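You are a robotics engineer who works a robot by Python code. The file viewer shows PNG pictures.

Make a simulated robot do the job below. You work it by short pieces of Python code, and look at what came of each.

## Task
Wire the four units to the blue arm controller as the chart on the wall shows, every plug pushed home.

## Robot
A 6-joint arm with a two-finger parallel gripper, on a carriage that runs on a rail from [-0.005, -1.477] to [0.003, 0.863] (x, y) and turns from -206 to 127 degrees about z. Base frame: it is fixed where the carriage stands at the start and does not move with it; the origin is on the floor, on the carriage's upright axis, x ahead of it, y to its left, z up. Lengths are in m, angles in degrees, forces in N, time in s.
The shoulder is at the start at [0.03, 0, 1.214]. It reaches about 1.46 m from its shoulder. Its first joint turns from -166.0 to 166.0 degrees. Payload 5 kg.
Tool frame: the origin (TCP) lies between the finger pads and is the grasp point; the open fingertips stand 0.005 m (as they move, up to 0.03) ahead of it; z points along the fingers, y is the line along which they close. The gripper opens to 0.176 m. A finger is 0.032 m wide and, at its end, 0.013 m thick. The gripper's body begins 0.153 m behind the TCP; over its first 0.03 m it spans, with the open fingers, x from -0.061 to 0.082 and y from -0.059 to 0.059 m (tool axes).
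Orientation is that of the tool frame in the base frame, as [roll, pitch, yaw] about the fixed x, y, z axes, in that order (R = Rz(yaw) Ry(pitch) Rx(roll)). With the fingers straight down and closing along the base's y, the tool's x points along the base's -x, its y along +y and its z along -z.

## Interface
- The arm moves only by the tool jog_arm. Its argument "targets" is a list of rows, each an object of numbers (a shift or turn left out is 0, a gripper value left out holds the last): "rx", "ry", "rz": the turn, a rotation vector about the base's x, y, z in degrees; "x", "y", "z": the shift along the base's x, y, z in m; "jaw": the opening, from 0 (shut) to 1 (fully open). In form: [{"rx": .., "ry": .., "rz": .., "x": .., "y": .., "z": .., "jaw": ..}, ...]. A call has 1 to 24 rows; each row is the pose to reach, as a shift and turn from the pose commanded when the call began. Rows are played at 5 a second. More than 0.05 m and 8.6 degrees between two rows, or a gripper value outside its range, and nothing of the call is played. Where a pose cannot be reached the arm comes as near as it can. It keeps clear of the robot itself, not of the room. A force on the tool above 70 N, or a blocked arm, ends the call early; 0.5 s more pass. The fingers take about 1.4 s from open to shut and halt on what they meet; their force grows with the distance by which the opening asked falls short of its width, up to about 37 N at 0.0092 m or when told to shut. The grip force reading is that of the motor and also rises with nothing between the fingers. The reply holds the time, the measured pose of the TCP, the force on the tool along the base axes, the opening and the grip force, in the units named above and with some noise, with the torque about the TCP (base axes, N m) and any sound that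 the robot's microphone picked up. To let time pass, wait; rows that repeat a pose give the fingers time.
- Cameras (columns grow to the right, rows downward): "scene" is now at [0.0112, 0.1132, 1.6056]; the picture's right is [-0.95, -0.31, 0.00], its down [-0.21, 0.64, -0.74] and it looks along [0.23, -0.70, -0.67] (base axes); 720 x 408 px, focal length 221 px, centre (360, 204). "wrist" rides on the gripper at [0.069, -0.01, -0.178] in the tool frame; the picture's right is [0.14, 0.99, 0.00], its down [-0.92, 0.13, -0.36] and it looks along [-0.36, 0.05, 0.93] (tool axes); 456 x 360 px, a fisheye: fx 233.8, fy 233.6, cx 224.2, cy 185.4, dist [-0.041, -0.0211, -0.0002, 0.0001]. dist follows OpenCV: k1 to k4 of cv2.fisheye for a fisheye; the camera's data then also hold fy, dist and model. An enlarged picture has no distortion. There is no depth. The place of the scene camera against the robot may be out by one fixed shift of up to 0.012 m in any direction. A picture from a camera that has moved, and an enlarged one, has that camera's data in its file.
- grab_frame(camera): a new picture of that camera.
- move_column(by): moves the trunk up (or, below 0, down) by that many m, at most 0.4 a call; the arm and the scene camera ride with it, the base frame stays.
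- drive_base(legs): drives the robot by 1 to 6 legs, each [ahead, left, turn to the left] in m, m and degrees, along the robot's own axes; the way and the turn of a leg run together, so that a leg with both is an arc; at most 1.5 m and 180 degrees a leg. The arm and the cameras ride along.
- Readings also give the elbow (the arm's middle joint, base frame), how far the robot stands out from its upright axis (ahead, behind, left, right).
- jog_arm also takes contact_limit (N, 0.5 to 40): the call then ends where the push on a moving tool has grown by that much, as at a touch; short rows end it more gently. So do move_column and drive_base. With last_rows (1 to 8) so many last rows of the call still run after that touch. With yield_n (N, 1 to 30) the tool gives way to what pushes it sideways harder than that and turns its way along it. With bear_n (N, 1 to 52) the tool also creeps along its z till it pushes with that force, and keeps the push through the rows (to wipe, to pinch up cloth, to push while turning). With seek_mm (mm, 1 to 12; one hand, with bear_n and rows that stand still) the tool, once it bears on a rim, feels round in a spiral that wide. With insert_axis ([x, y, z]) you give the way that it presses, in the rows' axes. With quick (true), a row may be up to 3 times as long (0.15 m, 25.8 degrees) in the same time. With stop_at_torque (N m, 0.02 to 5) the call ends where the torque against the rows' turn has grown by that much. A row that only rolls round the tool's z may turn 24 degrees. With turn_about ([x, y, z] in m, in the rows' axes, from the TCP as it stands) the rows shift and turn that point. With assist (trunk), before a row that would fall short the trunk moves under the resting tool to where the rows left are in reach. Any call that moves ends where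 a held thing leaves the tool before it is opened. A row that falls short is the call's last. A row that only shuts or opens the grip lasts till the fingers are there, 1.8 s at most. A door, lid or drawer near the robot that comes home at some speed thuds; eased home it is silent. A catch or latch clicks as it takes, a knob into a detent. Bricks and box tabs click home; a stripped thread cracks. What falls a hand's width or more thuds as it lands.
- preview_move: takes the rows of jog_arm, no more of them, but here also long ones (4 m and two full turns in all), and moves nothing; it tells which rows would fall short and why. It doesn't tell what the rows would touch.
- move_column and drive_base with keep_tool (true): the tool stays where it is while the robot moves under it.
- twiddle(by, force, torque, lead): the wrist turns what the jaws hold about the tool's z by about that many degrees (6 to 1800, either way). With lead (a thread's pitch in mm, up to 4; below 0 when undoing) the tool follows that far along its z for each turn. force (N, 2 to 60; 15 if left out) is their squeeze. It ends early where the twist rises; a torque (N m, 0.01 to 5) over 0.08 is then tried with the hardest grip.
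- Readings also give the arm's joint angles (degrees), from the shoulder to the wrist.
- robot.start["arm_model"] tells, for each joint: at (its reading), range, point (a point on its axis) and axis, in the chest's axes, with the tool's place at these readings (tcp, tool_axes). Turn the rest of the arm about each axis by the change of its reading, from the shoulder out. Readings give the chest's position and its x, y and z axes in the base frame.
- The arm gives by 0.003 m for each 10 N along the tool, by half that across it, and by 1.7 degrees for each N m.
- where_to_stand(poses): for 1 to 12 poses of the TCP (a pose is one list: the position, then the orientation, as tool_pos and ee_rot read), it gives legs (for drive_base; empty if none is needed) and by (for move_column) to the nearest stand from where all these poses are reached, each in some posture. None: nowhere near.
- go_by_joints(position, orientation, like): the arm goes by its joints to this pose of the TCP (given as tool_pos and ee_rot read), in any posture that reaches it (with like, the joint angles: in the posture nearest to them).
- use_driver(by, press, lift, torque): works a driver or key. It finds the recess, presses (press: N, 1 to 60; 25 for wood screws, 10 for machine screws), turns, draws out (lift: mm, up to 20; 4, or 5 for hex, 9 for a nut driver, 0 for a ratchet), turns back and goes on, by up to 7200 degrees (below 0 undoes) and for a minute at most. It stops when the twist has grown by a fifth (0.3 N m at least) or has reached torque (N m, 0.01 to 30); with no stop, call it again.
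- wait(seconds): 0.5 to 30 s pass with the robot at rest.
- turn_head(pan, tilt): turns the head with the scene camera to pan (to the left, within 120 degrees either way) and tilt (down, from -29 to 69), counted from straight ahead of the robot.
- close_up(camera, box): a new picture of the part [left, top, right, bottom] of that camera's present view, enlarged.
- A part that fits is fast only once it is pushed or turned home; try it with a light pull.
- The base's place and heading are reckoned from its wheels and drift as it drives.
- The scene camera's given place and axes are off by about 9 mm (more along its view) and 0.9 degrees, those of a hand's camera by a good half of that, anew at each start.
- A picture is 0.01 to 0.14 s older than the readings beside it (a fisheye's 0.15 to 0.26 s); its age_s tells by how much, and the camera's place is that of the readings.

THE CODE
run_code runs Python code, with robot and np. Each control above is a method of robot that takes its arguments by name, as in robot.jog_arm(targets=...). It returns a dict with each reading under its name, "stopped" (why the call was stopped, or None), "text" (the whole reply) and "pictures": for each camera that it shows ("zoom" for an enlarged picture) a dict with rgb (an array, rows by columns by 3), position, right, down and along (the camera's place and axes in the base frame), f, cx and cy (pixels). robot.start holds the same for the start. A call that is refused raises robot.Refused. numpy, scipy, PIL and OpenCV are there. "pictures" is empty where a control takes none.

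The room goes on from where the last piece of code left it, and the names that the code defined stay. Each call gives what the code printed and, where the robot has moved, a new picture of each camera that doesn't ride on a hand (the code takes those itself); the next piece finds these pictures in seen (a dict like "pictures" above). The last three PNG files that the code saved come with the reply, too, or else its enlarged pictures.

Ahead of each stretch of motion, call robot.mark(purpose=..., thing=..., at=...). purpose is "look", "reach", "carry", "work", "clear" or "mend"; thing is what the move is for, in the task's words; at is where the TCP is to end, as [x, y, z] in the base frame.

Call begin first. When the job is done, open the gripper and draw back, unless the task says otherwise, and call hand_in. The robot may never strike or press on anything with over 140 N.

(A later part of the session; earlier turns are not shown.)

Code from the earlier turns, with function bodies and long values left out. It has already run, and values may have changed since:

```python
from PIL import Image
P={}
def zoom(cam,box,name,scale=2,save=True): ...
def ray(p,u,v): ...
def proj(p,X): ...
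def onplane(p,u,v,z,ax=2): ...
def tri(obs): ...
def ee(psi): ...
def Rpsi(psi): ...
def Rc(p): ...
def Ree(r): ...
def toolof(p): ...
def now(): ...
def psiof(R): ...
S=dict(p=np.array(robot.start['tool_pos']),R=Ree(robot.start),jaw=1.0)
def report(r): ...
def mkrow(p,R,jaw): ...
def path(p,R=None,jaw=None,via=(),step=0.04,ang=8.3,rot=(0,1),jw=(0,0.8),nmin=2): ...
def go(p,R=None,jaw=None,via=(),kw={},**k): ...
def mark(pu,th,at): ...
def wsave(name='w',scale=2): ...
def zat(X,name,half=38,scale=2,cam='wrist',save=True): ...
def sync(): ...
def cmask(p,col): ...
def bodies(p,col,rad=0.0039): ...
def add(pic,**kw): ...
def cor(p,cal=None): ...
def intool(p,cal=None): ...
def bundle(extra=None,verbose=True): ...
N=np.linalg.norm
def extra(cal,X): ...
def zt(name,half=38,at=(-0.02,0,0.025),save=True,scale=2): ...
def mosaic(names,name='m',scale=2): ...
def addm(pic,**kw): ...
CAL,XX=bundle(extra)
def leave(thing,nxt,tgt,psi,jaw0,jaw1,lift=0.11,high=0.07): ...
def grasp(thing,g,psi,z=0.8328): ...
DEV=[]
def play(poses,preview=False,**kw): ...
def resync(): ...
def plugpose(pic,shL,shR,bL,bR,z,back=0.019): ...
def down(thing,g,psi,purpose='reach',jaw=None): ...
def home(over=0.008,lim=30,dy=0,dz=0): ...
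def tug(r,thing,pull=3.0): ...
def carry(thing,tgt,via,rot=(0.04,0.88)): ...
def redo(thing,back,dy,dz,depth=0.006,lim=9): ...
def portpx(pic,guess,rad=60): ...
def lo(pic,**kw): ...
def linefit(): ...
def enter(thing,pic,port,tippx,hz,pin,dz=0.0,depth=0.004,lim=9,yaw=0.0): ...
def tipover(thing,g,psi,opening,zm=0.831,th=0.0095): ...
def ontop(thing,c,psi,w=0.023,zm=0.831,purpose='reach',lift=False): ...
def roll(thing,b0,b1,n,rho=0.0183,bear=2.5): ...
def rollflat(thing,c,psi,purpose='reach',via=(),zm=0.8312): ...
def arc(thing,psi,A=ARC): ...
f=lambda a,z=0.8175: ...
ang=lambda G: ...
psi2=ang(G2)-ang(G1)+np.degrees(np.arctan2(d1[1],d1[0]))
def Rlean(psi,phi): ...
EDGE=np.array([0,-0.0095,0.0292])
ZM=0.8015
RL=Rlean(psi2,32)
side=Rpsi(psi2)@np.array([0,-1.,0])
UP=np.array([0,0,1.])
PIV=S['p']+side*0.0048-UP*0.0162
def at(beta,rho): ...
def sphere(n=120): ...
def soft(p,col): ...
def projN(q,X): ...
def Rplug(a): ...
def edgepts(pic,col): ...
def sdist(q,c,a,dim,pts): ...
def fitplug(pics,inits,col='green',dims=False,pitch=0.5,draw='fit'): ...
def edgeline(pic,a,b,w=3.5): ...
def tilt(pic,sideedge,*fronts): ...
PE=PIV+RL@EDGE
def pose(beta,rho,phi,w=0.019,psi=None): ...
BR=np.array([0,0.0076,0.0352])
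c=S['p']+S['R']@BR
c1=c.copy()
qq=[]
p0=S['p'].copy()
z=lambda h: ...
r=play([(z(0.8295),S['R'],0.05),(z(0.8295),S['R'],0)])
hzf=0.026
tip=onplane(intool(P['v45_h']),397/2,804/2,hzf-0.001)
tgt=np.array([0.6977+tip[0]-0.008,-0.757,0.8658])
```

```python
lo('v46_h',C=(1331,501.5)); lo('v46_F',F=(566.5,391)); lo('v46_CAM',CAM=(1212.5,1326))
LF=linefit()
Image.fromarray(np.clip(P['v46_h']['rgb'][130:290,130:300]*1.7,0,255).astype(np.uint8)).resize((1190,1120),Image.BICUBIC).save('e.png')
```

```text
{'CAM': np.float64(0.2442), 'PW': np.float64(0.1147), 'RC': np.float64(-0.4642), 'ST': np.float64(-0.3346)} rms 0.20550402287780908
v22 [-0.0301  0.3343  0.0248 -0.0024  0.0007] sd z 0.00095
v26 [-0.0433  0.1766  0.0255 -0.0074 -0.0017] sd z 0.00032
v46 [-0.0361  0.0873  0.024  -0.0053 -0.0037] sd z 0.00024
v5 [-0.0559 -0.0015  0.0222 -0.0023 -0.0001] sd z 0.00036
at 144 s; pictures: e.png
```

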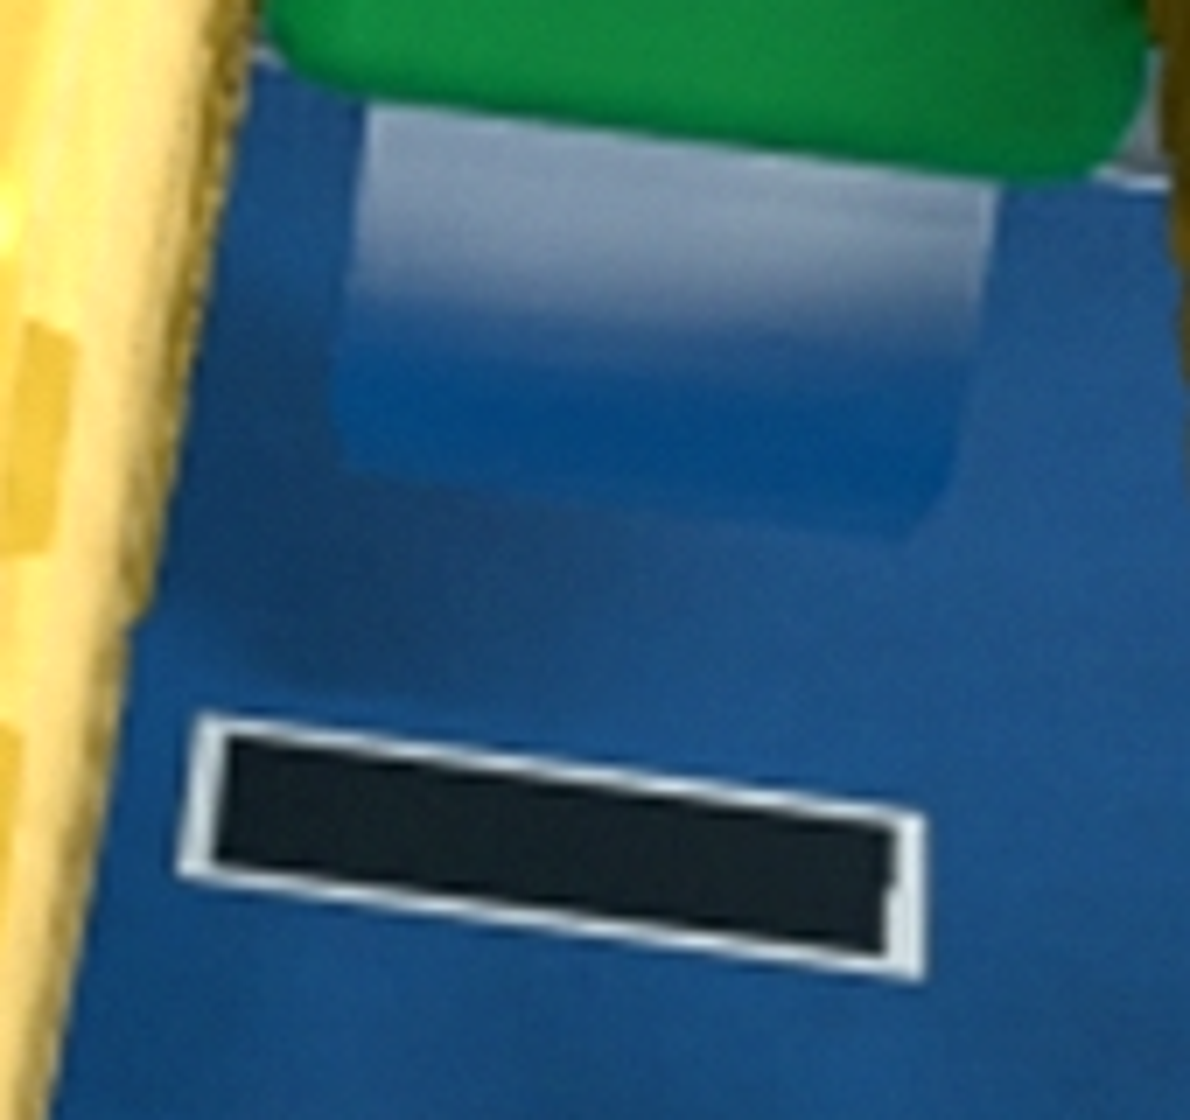

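```python
r=enter('green lead','v46_h',(1331,501.5),(440,397),0.026,0.0095,dz=0.002,depth=0.005,yaw=-0.15)
zt('v47_h',half=22,at=(-0.03,0,0.025))
```

```text
port [-0.0361 -0.0007  0.024 ] tip [-0.029  -0.0002  0.026 ] gap 0.007085310155814775 dy -0.0003531889782173993
t 146.0 stop stopped in row 5: the force on the tool changed by as much as was asked; the commanded pose now lies on the row's line, as far along as the tool got pos [0.6689, -0.7586, 0.866] [179.9, -0.2, 179.6] F [-0.8, 1.4, -2.5] T [0.02, 0.15, 0.03] open 0.0174 32.2
   cam-tool [ 0.6695 -0.7576  0.8662] psi -0.31 z [ 0.001   0.0006 -1.    ] cmd [ 0.6692 -0.7574  0.8678] J [-31.2, 48.9, 0.0, 106.3, 0.3, 24.8, 32.0]
   > joints allow a turn about the tool's z of: [140.0, -200.0]
   > stopped in row 5: the force on the tool changed by as much as was asked; the commanded pose now lies on the row's line, as far along as the tool got
at 146 s; pictures: scene, v47_h.png
```

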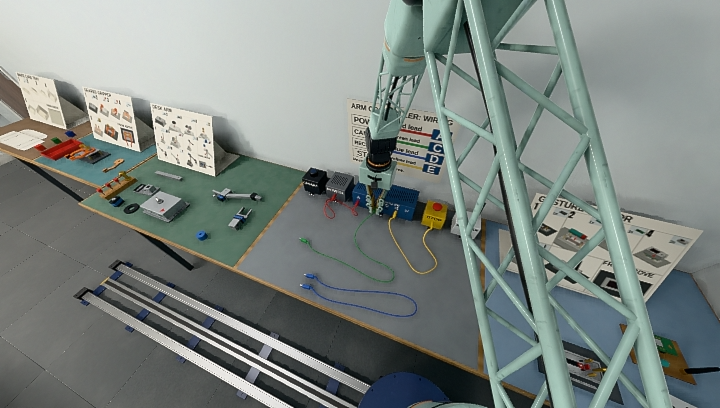

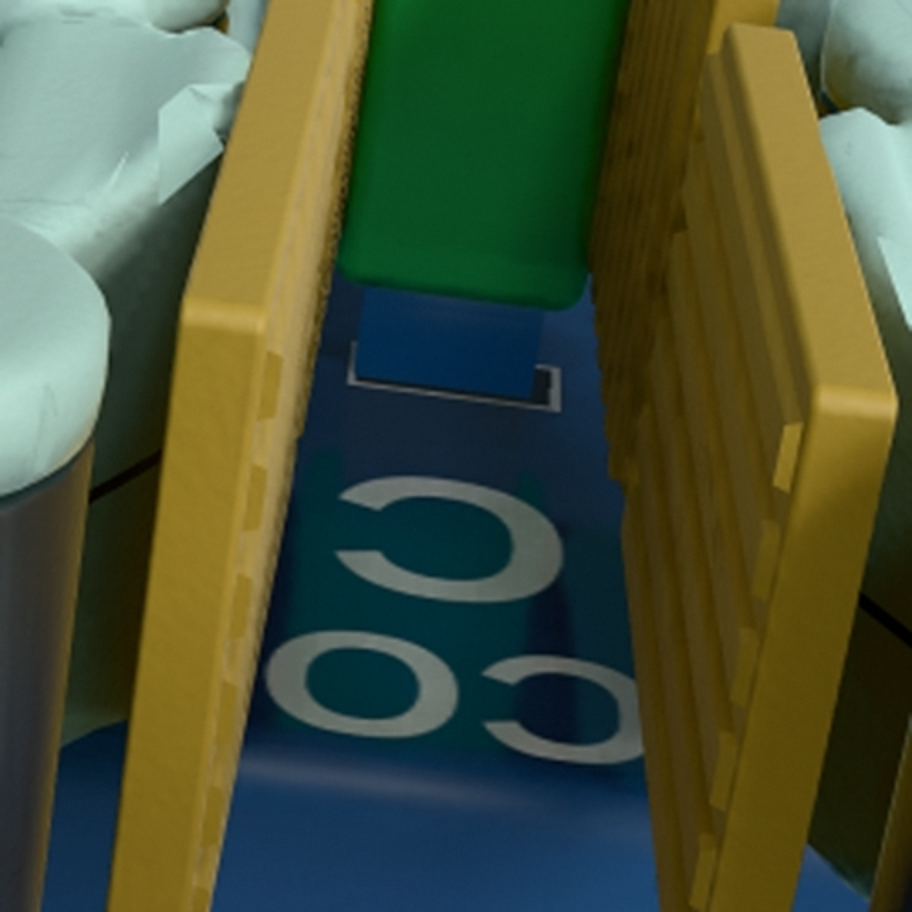

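```python
def tug(r,thing,pull=3.0):
    p0=S['p'].copy(); L=(r['contact_force'][0]-pull)/(2700 if r['stopped'] else 2450)
    mark('work',thing,p0+[L,0,0])
    return play([(p0+[L*a,0,0],S['R'],0) for a in ((0.5,0.85,1) if L<-0.005 else (0.6,1))])
r=home(dy=0.0006,dz=-0.0005,lim=28)
zt('v48_h',half=22,at=(-0.03,0,0.025),save=False)
if 'snap' in r['text']: r=tug(r,'green lead')
zt('v49_h',half=22,at=(-0.03,0,0.025),save=False); mosaic(['v48_h','v49_h'])
zat([0.38,-0.58,0.807],'sc',half=55,cam='scene')
```

```text
t 147.9 stop None pos [0.6776, -0.7584, 0.8656] [-180.0, -1.2, 179.4] F [-26.0, 4.0, 1.9] T [0.14, 0.61, 0.0] open 0.0167 32.3
   cam-tool [ 0.6783 -0.7571  0.8665] psi -0.35 z [-0.0164 -0.0006 -0.9999] cmd [ 0.6852 -0.7568  0.8673] J [-30.7, 49.6, 0.0, 104.4, 1.3, 27.0, 30.6]
   > joints allow a turn about the tool's z of: [140.0, -200.0]
   > heard: snap
t 148.8 stop None pos [0.6766, -0.7575, 0.8661] [179.9, 0.6, 179.5] F [6.1, 1.3, -5.3] T [0.01, -0.01, 0.06] open 0.0167 32.2
   cam-tool [ 0.6769 -0.7581  0.8655] psi -0.34 z [ 0.0124  0.0003 -0.9999] cmd [ 0.6734 -0.7568  0.8673] J [-31.2, 49.1, 0.0, 105.8, -0.4, 24.6, 32.6]
   > joints allow a turn about the tool's z of: [140.0, -200.0]
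at 149 s; pictures: scene, m.png, sc.png
```

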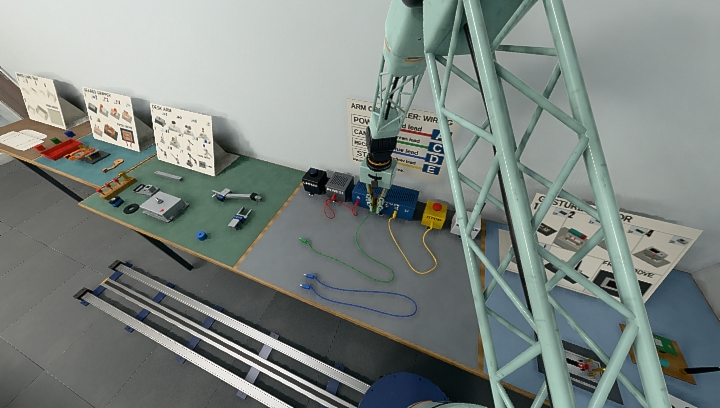

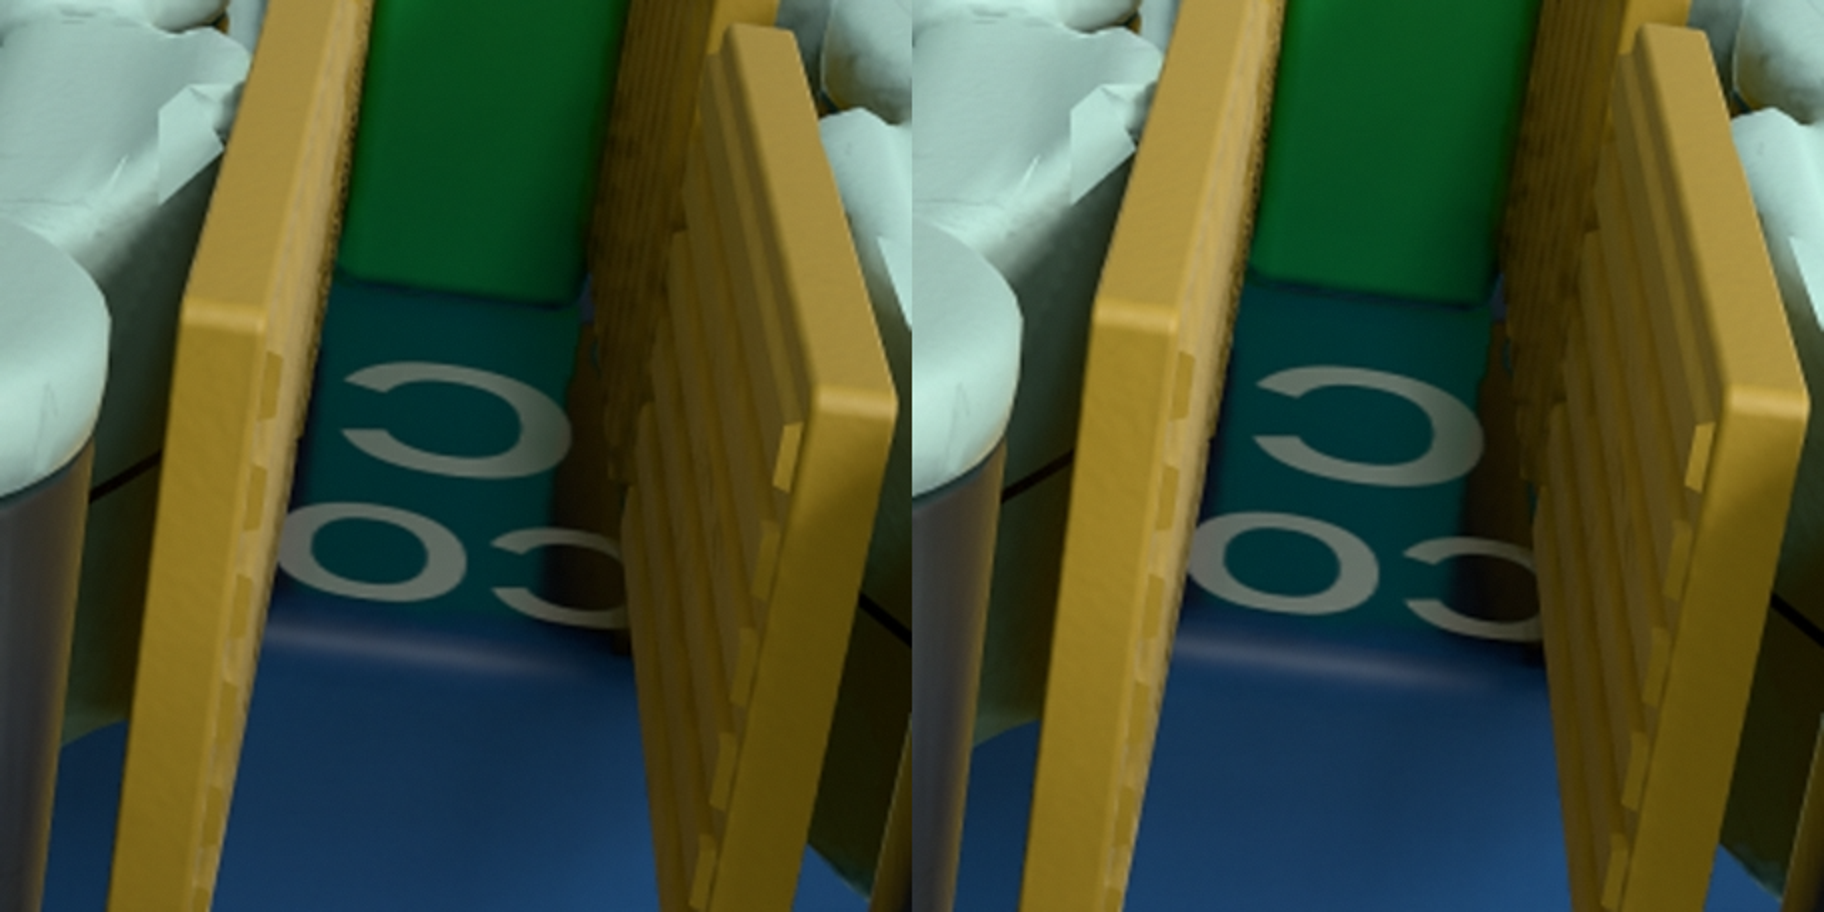

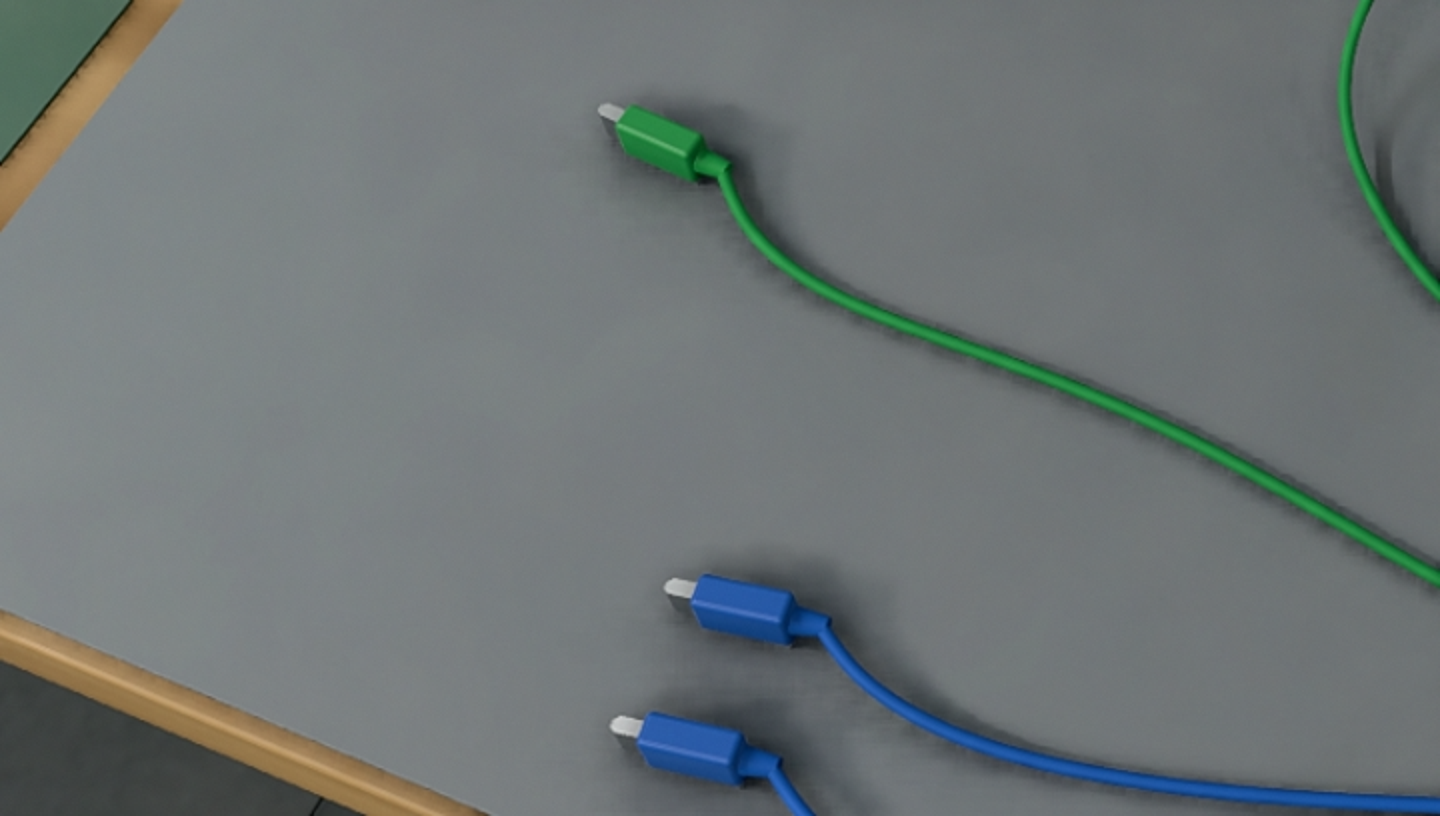

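```python
def leave_to_lean(thing,nxt,tipw,rearw,via2=(0.01,0,0.05),extra=()):
    global psi2,side,RL
    d=tipw-rearw; d[2]=0; d/=N(d); psi2=np.degrees(np.arctan2(d[1],d[0])); side=Rpsi(psi2)@np.array([0,-1.,0]); RL=Rlean(psi2,32)
    e=tipw-0.0295*d; e[2]=ZM+0.0165+0.008; tgt=e-RL@EDGE
    p0=S['p'].copy(); j=0.026/0.176; DEV.clear()
    mark('clear',thing,p0+[-0.002,0,0.045])
    play([(p0,S['R'],j),(p0+[0,0,0.006],S['R'],j),(p0+[-0.001,0,0.022],S['R'],j),(p0+[-0.002,0,0.045],S['R'],j)])
    zat(p0+[0.012,0,-0.026],'left',half=30,save=False); resync()
    mark('reach',nxt,tgt)
    q=path(tgt,RL,jaw=0.018/0.176,via=[p0+[-0.02,0,0.12],*extra,tgt+via2],rot=(0.1,0.97),ang=7)
    txt=robot.preview_move(targets=[mkrow(*a) for a in q[:24]])['text']; print(len(q),txt)
    if 'every row' in txt and len(q)<=24: return play(q)
leave_to_lean('green lead','green lead',XX['g1t'],XX['g1r'])
zt('v50_h',half=40,at=(0.0,0,0.04),save=False); mosaic(['v37_h','v50_h','left'])
```

```text
t 151.4 stop None pos [0.6729, -0.7564, 0.9103] [179.6, 0.4, 179.8] F [-0.3, 0.5, -0.3] T [-0.05, 0.06, -0.03] open 0.0263 0.0
   cam-tool [ 0.6731 -0.7577  0.9106] psi -0.13 z [ 0.0095  0.0048 -0.9999] cmd [ 0.6714 -0.7568  0.9123] J [-31.2, 45.5, 0.0, 106.2, 0.2, 27.8, 31.8]
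   > joints allow a turn about the tool's z of: [140.0, -200.0]
resync [ 0.0016 -0.0003 -0.0018  0.3982 -0.4017  0.1014]
15 every row is in reach
t 154.9 stop None pos [0.4145, -0.5319, 0.8468] [-147.6, -0.1, -94.4] F [-0.8, 0.5, 0.1] T [0.0, -0.01, 0.05] open 0.0168 0.1
   cam-tool [ 0.4143 -0.5319  0.846 ] psi 85.82 z [ 0.5327 -0.0382 -0.8455] cmd [ 0.4165 -0.5317  0.8457] J [-71.2, 51.8, 0.0, 117.2, -85.7, 31.4, 68.8]
   > joints allow a turn about the tool's z of: [100.0, -240.0]
at 155 s; pictures: scene, m.png
```

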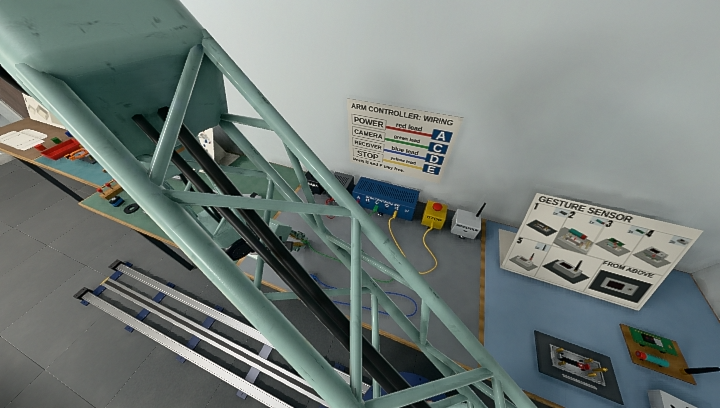

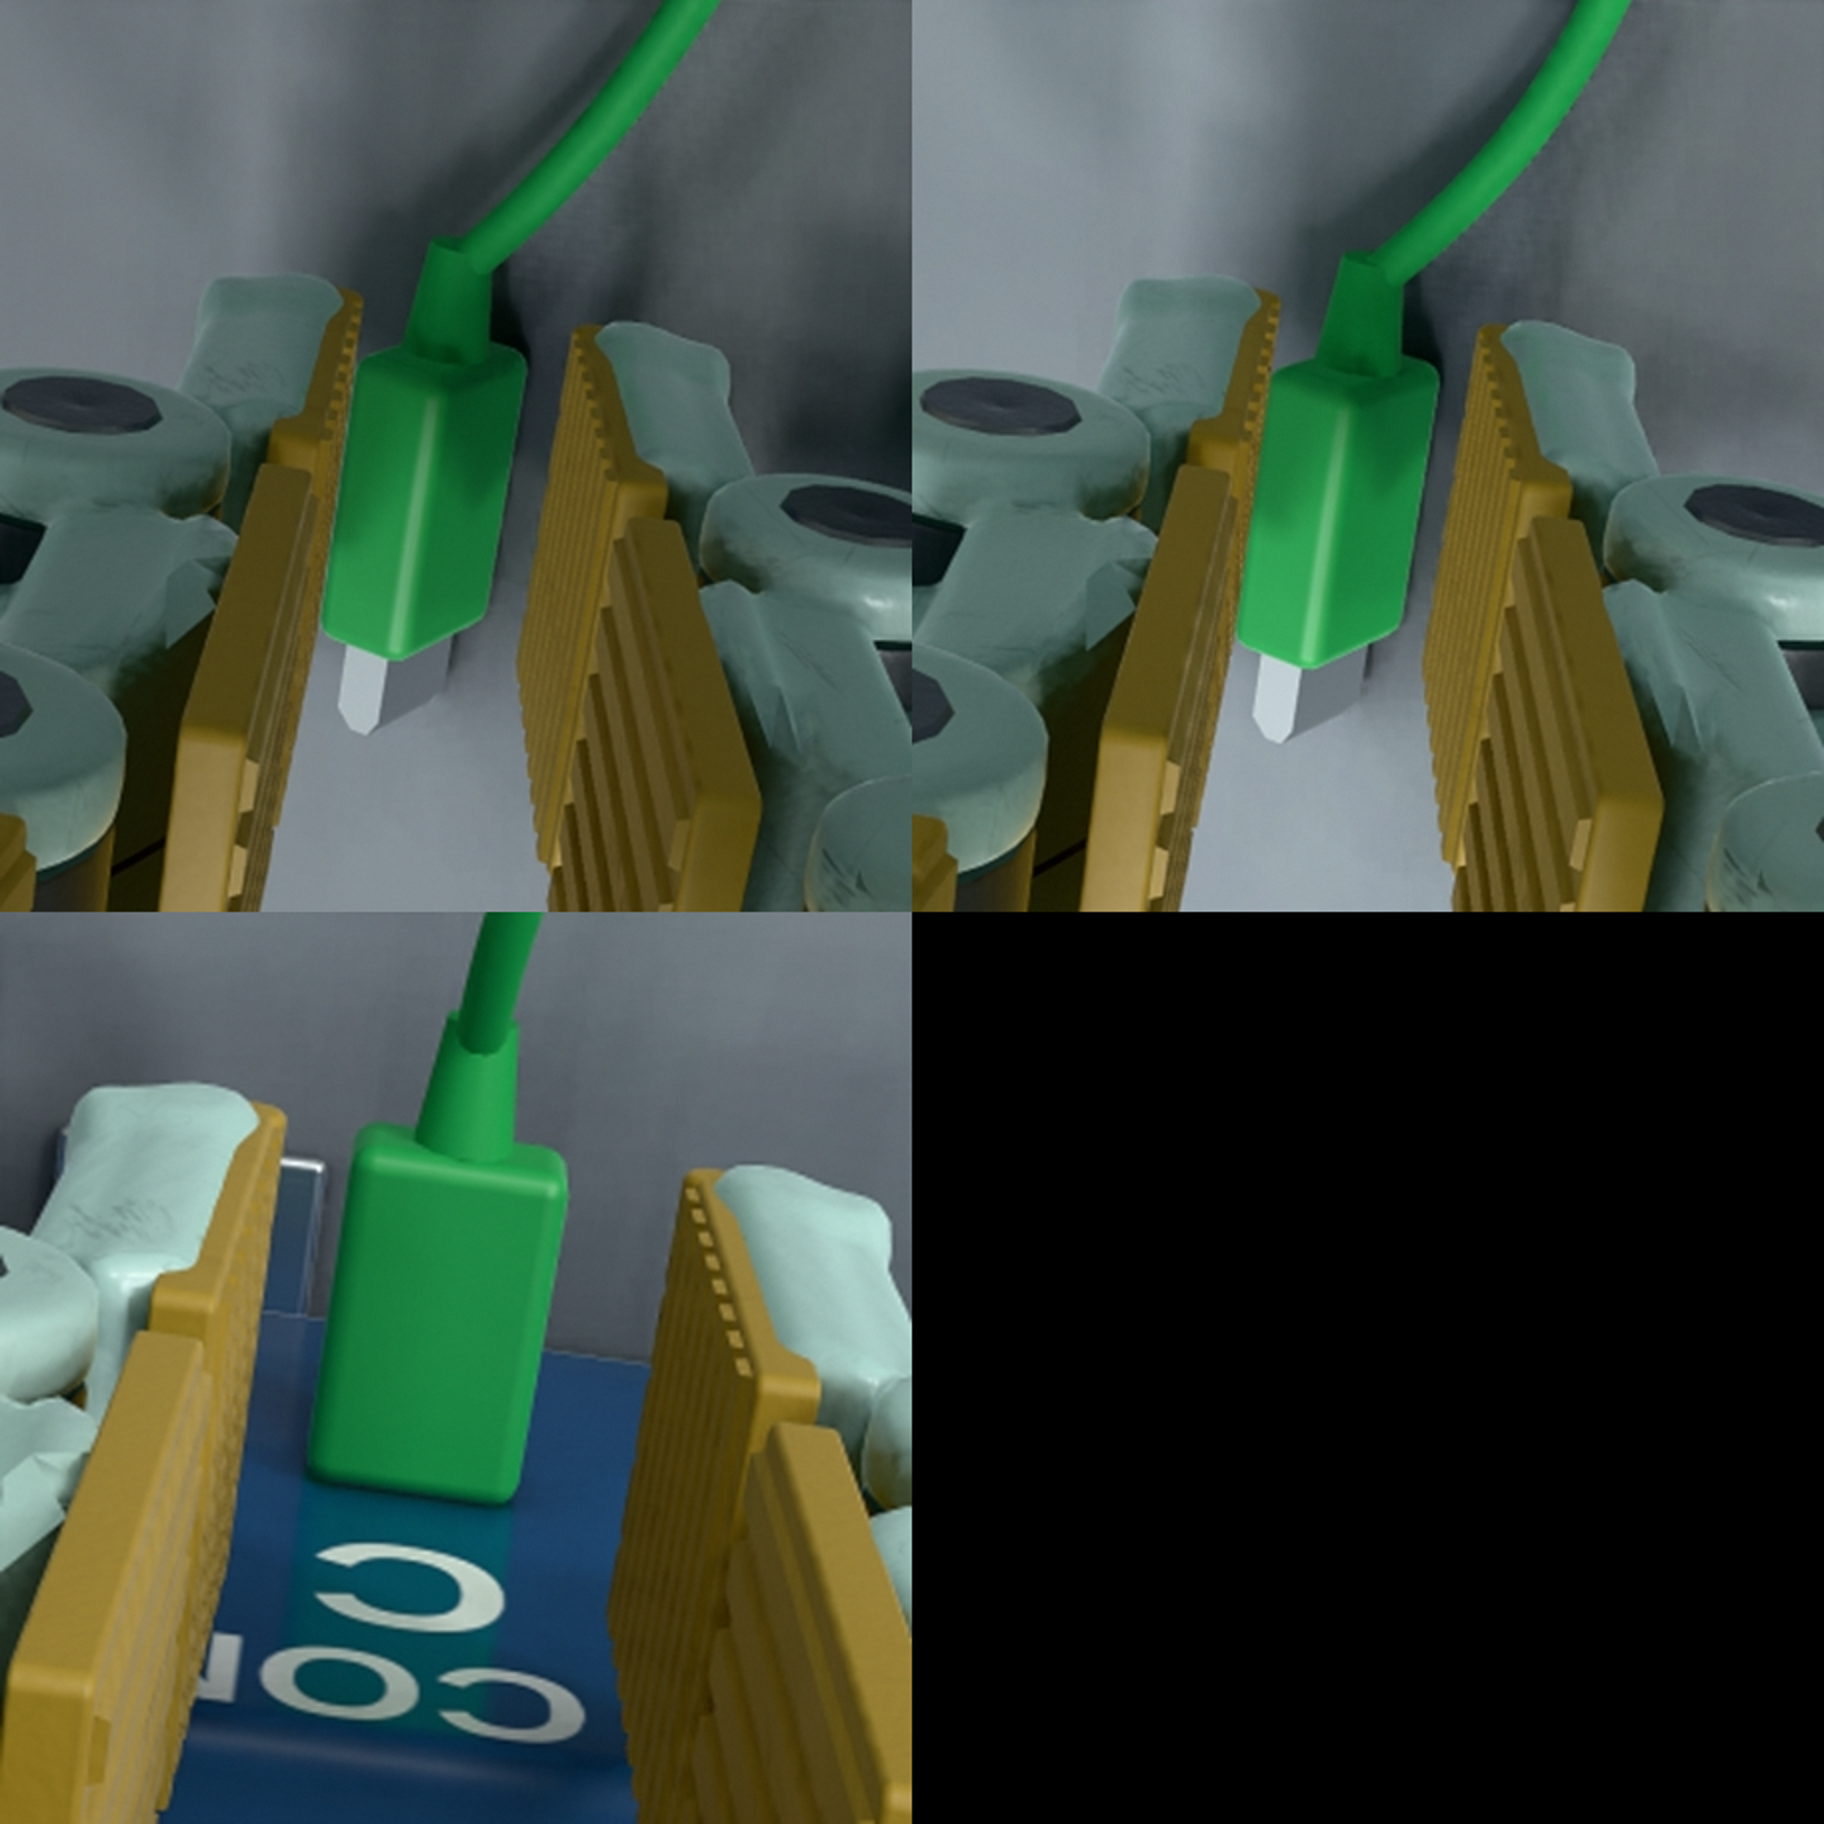

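```python
print([k for k in P][-40:])
zt('v51_h',half=40,at=(0,0,0.04),save=False)
mosaic(['v37_h','v38_h','v51_h'])
```

```text
['v26_ST', 'h5c', 'v26', 'v26_RC', 'v27_h', 'v28_h', 'v29_h', 'v30_h', 'v30_z', 'sc2', 'v31_h', 'v32_h', 'v33_h', 'c', 'v34_h', 'v35_h', 'v36_h', 'vb', 'v37_h', 'v38_h', 'v39_h', 'v40_h', '_f0', '_f1', '_f2', '_f3', 'v41_h', 'v42_h', 'v43_h', 'v44_h', 'v45_h', 'v46_h', 'v46_F', 'v46_CAM', 'v46_RC', 'v46', 'v47_h', 'v48_h', 'v49_h', 'v50_h']
at 155 s; pictures: m.png
```

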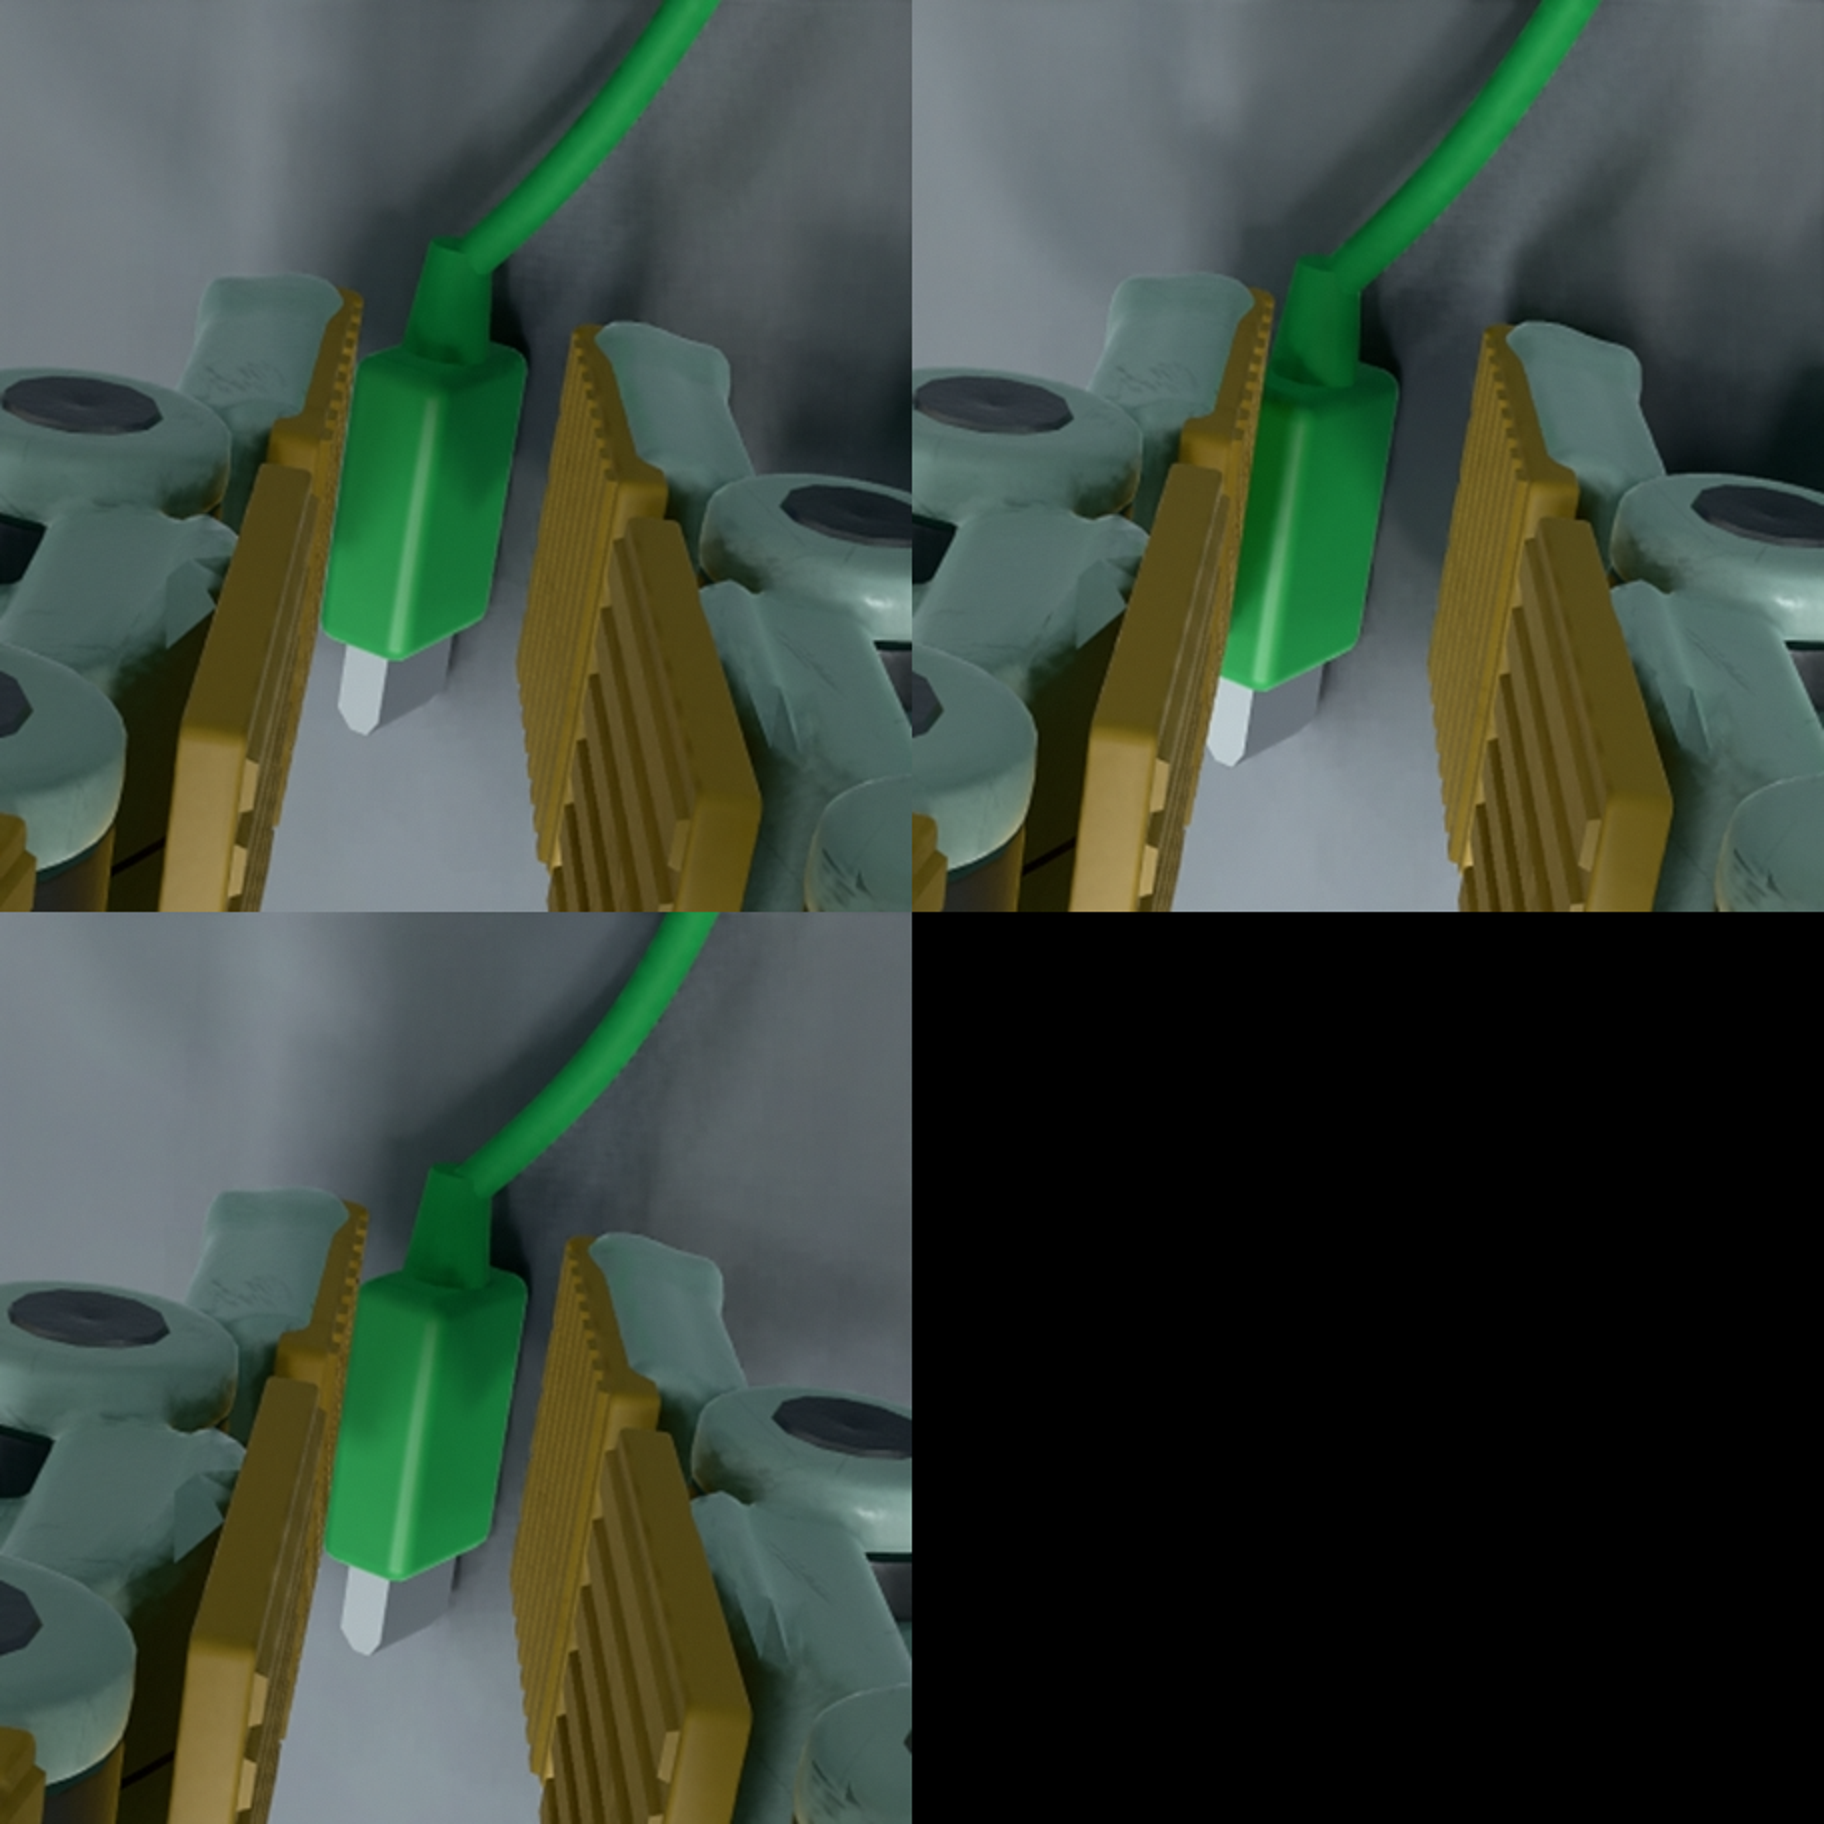

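```python
e0=S['p']+RL@EDGE
EDGE=np.array([0,-0.0100,0.0292]); RL=Rlean(psi2,31); W=0.0201
p0=e0-RL@EDGE
mark('reach','green plug for CAMERA',p0-[0,0,0.008])
r=play([(p0-[0,0,dz],RL,W/0.176) for dz in (.003,.0055,.0075,.009,.0105,.012,.013)],contact_limit=2.5)
zt('v52_h',half=40,at=(0,0,0.04),save=False)
print(S['p']+RL@EDGE)
mosaic(['v38_h','v52_h'])
```

```text
t 156.8 stop stopped in row 7: the force on the tool changed by as much as was asked; the commanded pose now lies on the row's line, as far along as the tool got pos [0.4154, -0.532, 0.838] [-148.6, 0.1, -94.4] F [-0.3, 0.1, 0.1] T [0.02, 0.0, 0.0] open 0.0199 0.3
   cam-tool [ 0.4159 -0.5309  0.8359] psi 85.89 z [ 0.5195 -0.0344 -0.8538] cmd [ 0.4164 -0.5317  0.8369] J [-70.7, 52.4, 0.0, 116.9, -86.6, 30.4, 69.3]
   > joints allow a turn about the tool's z of: [100.0, -240.0]
   > stopped in row 7: the force on the tool changed by as much as was asked; the commanded pose now lies on the row's line, as far along as the tool got
[ 0.44   -0.5333  0.817 ]
at 157 s; pictures: scene, m.png
```

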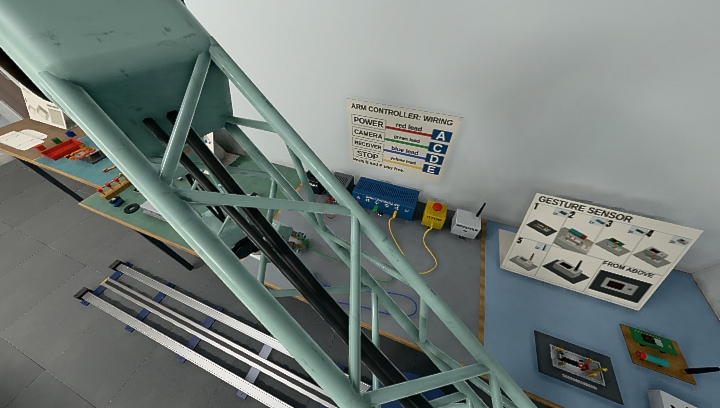

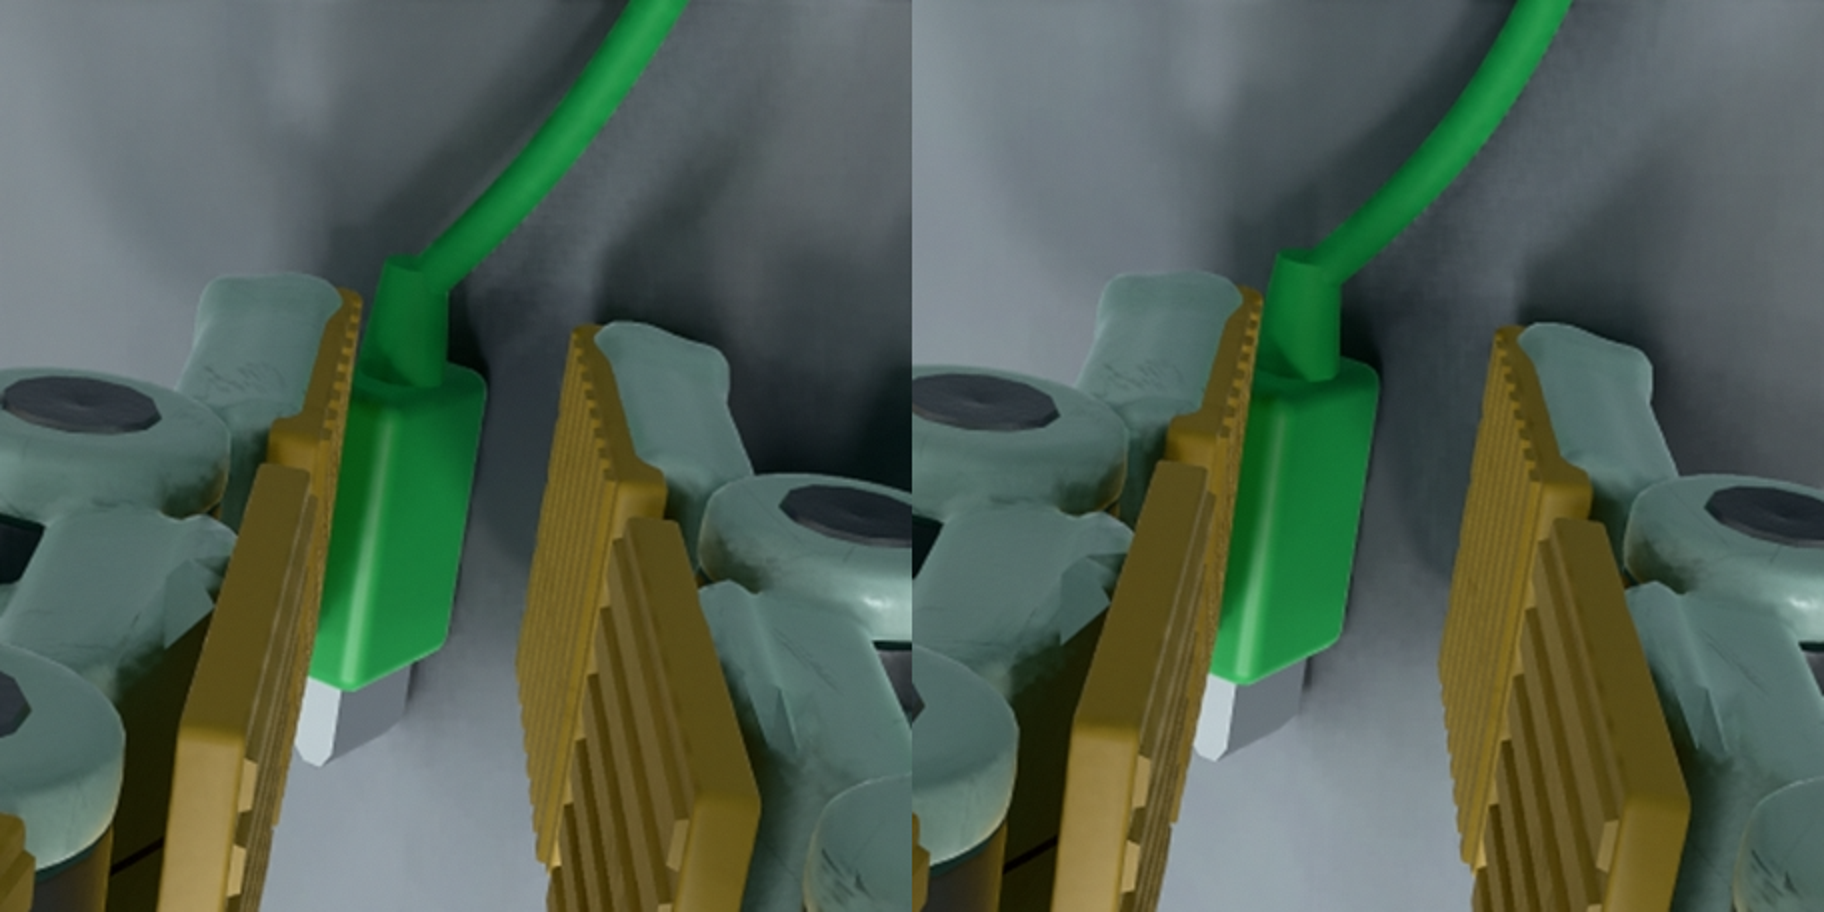

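```python
print('old PE',PE,'old PIV',PIV)
PIV=S['p']+side*0.0048-UP*0.0162; PE=PIV+RL@EDGE; print('new PE',PE)
q=[(at(b,0.0149),S['R'],S['jaw']) for b in (-17,-10,-2,6,14,20,25,29,33)]+[pose(36,0.0147,29.6,W),pose(40,0.0146,28.1,W),pose(44,0.0145,26.6,W)]
mark('work','green plug for CAMERA',q[-1][0])
r=play(q)
zt('v53_h',half=40,at=(0,0,0.04),save=False)
mosaic(['v39_h','v40_h','v41_h','v53_h'])
```

```text
old PE [ 0.501  -0.5361  0.8021] old PIV [ 0.4776 -0.5343  0.8218]
new PE [ 0.4448 -0.5337  0.8008]
t 159.5 stop None pos [0.4322, -0.5337, 0.8353] [-152.9, -0.1, -94.3] F [-2.1, -2.5, 5.7] T [-0.08, 0.07, -0.03] open 0.0198 0.0
   cam-tool [ 0.4325 -0.5326  0.835 ] psi 85.87 z [ 0.4549 -0.0329 -0.8899] cmd [ 0.4329 -0.5328  0.8329] J [-67.6, 51.8, 0.0, 115.5, -81.7, 26.1, 61.2]
   > joints allow a turn about the tool's z of: [110.0, -230.0]
at 159 s; pictures: scene, m.png
```

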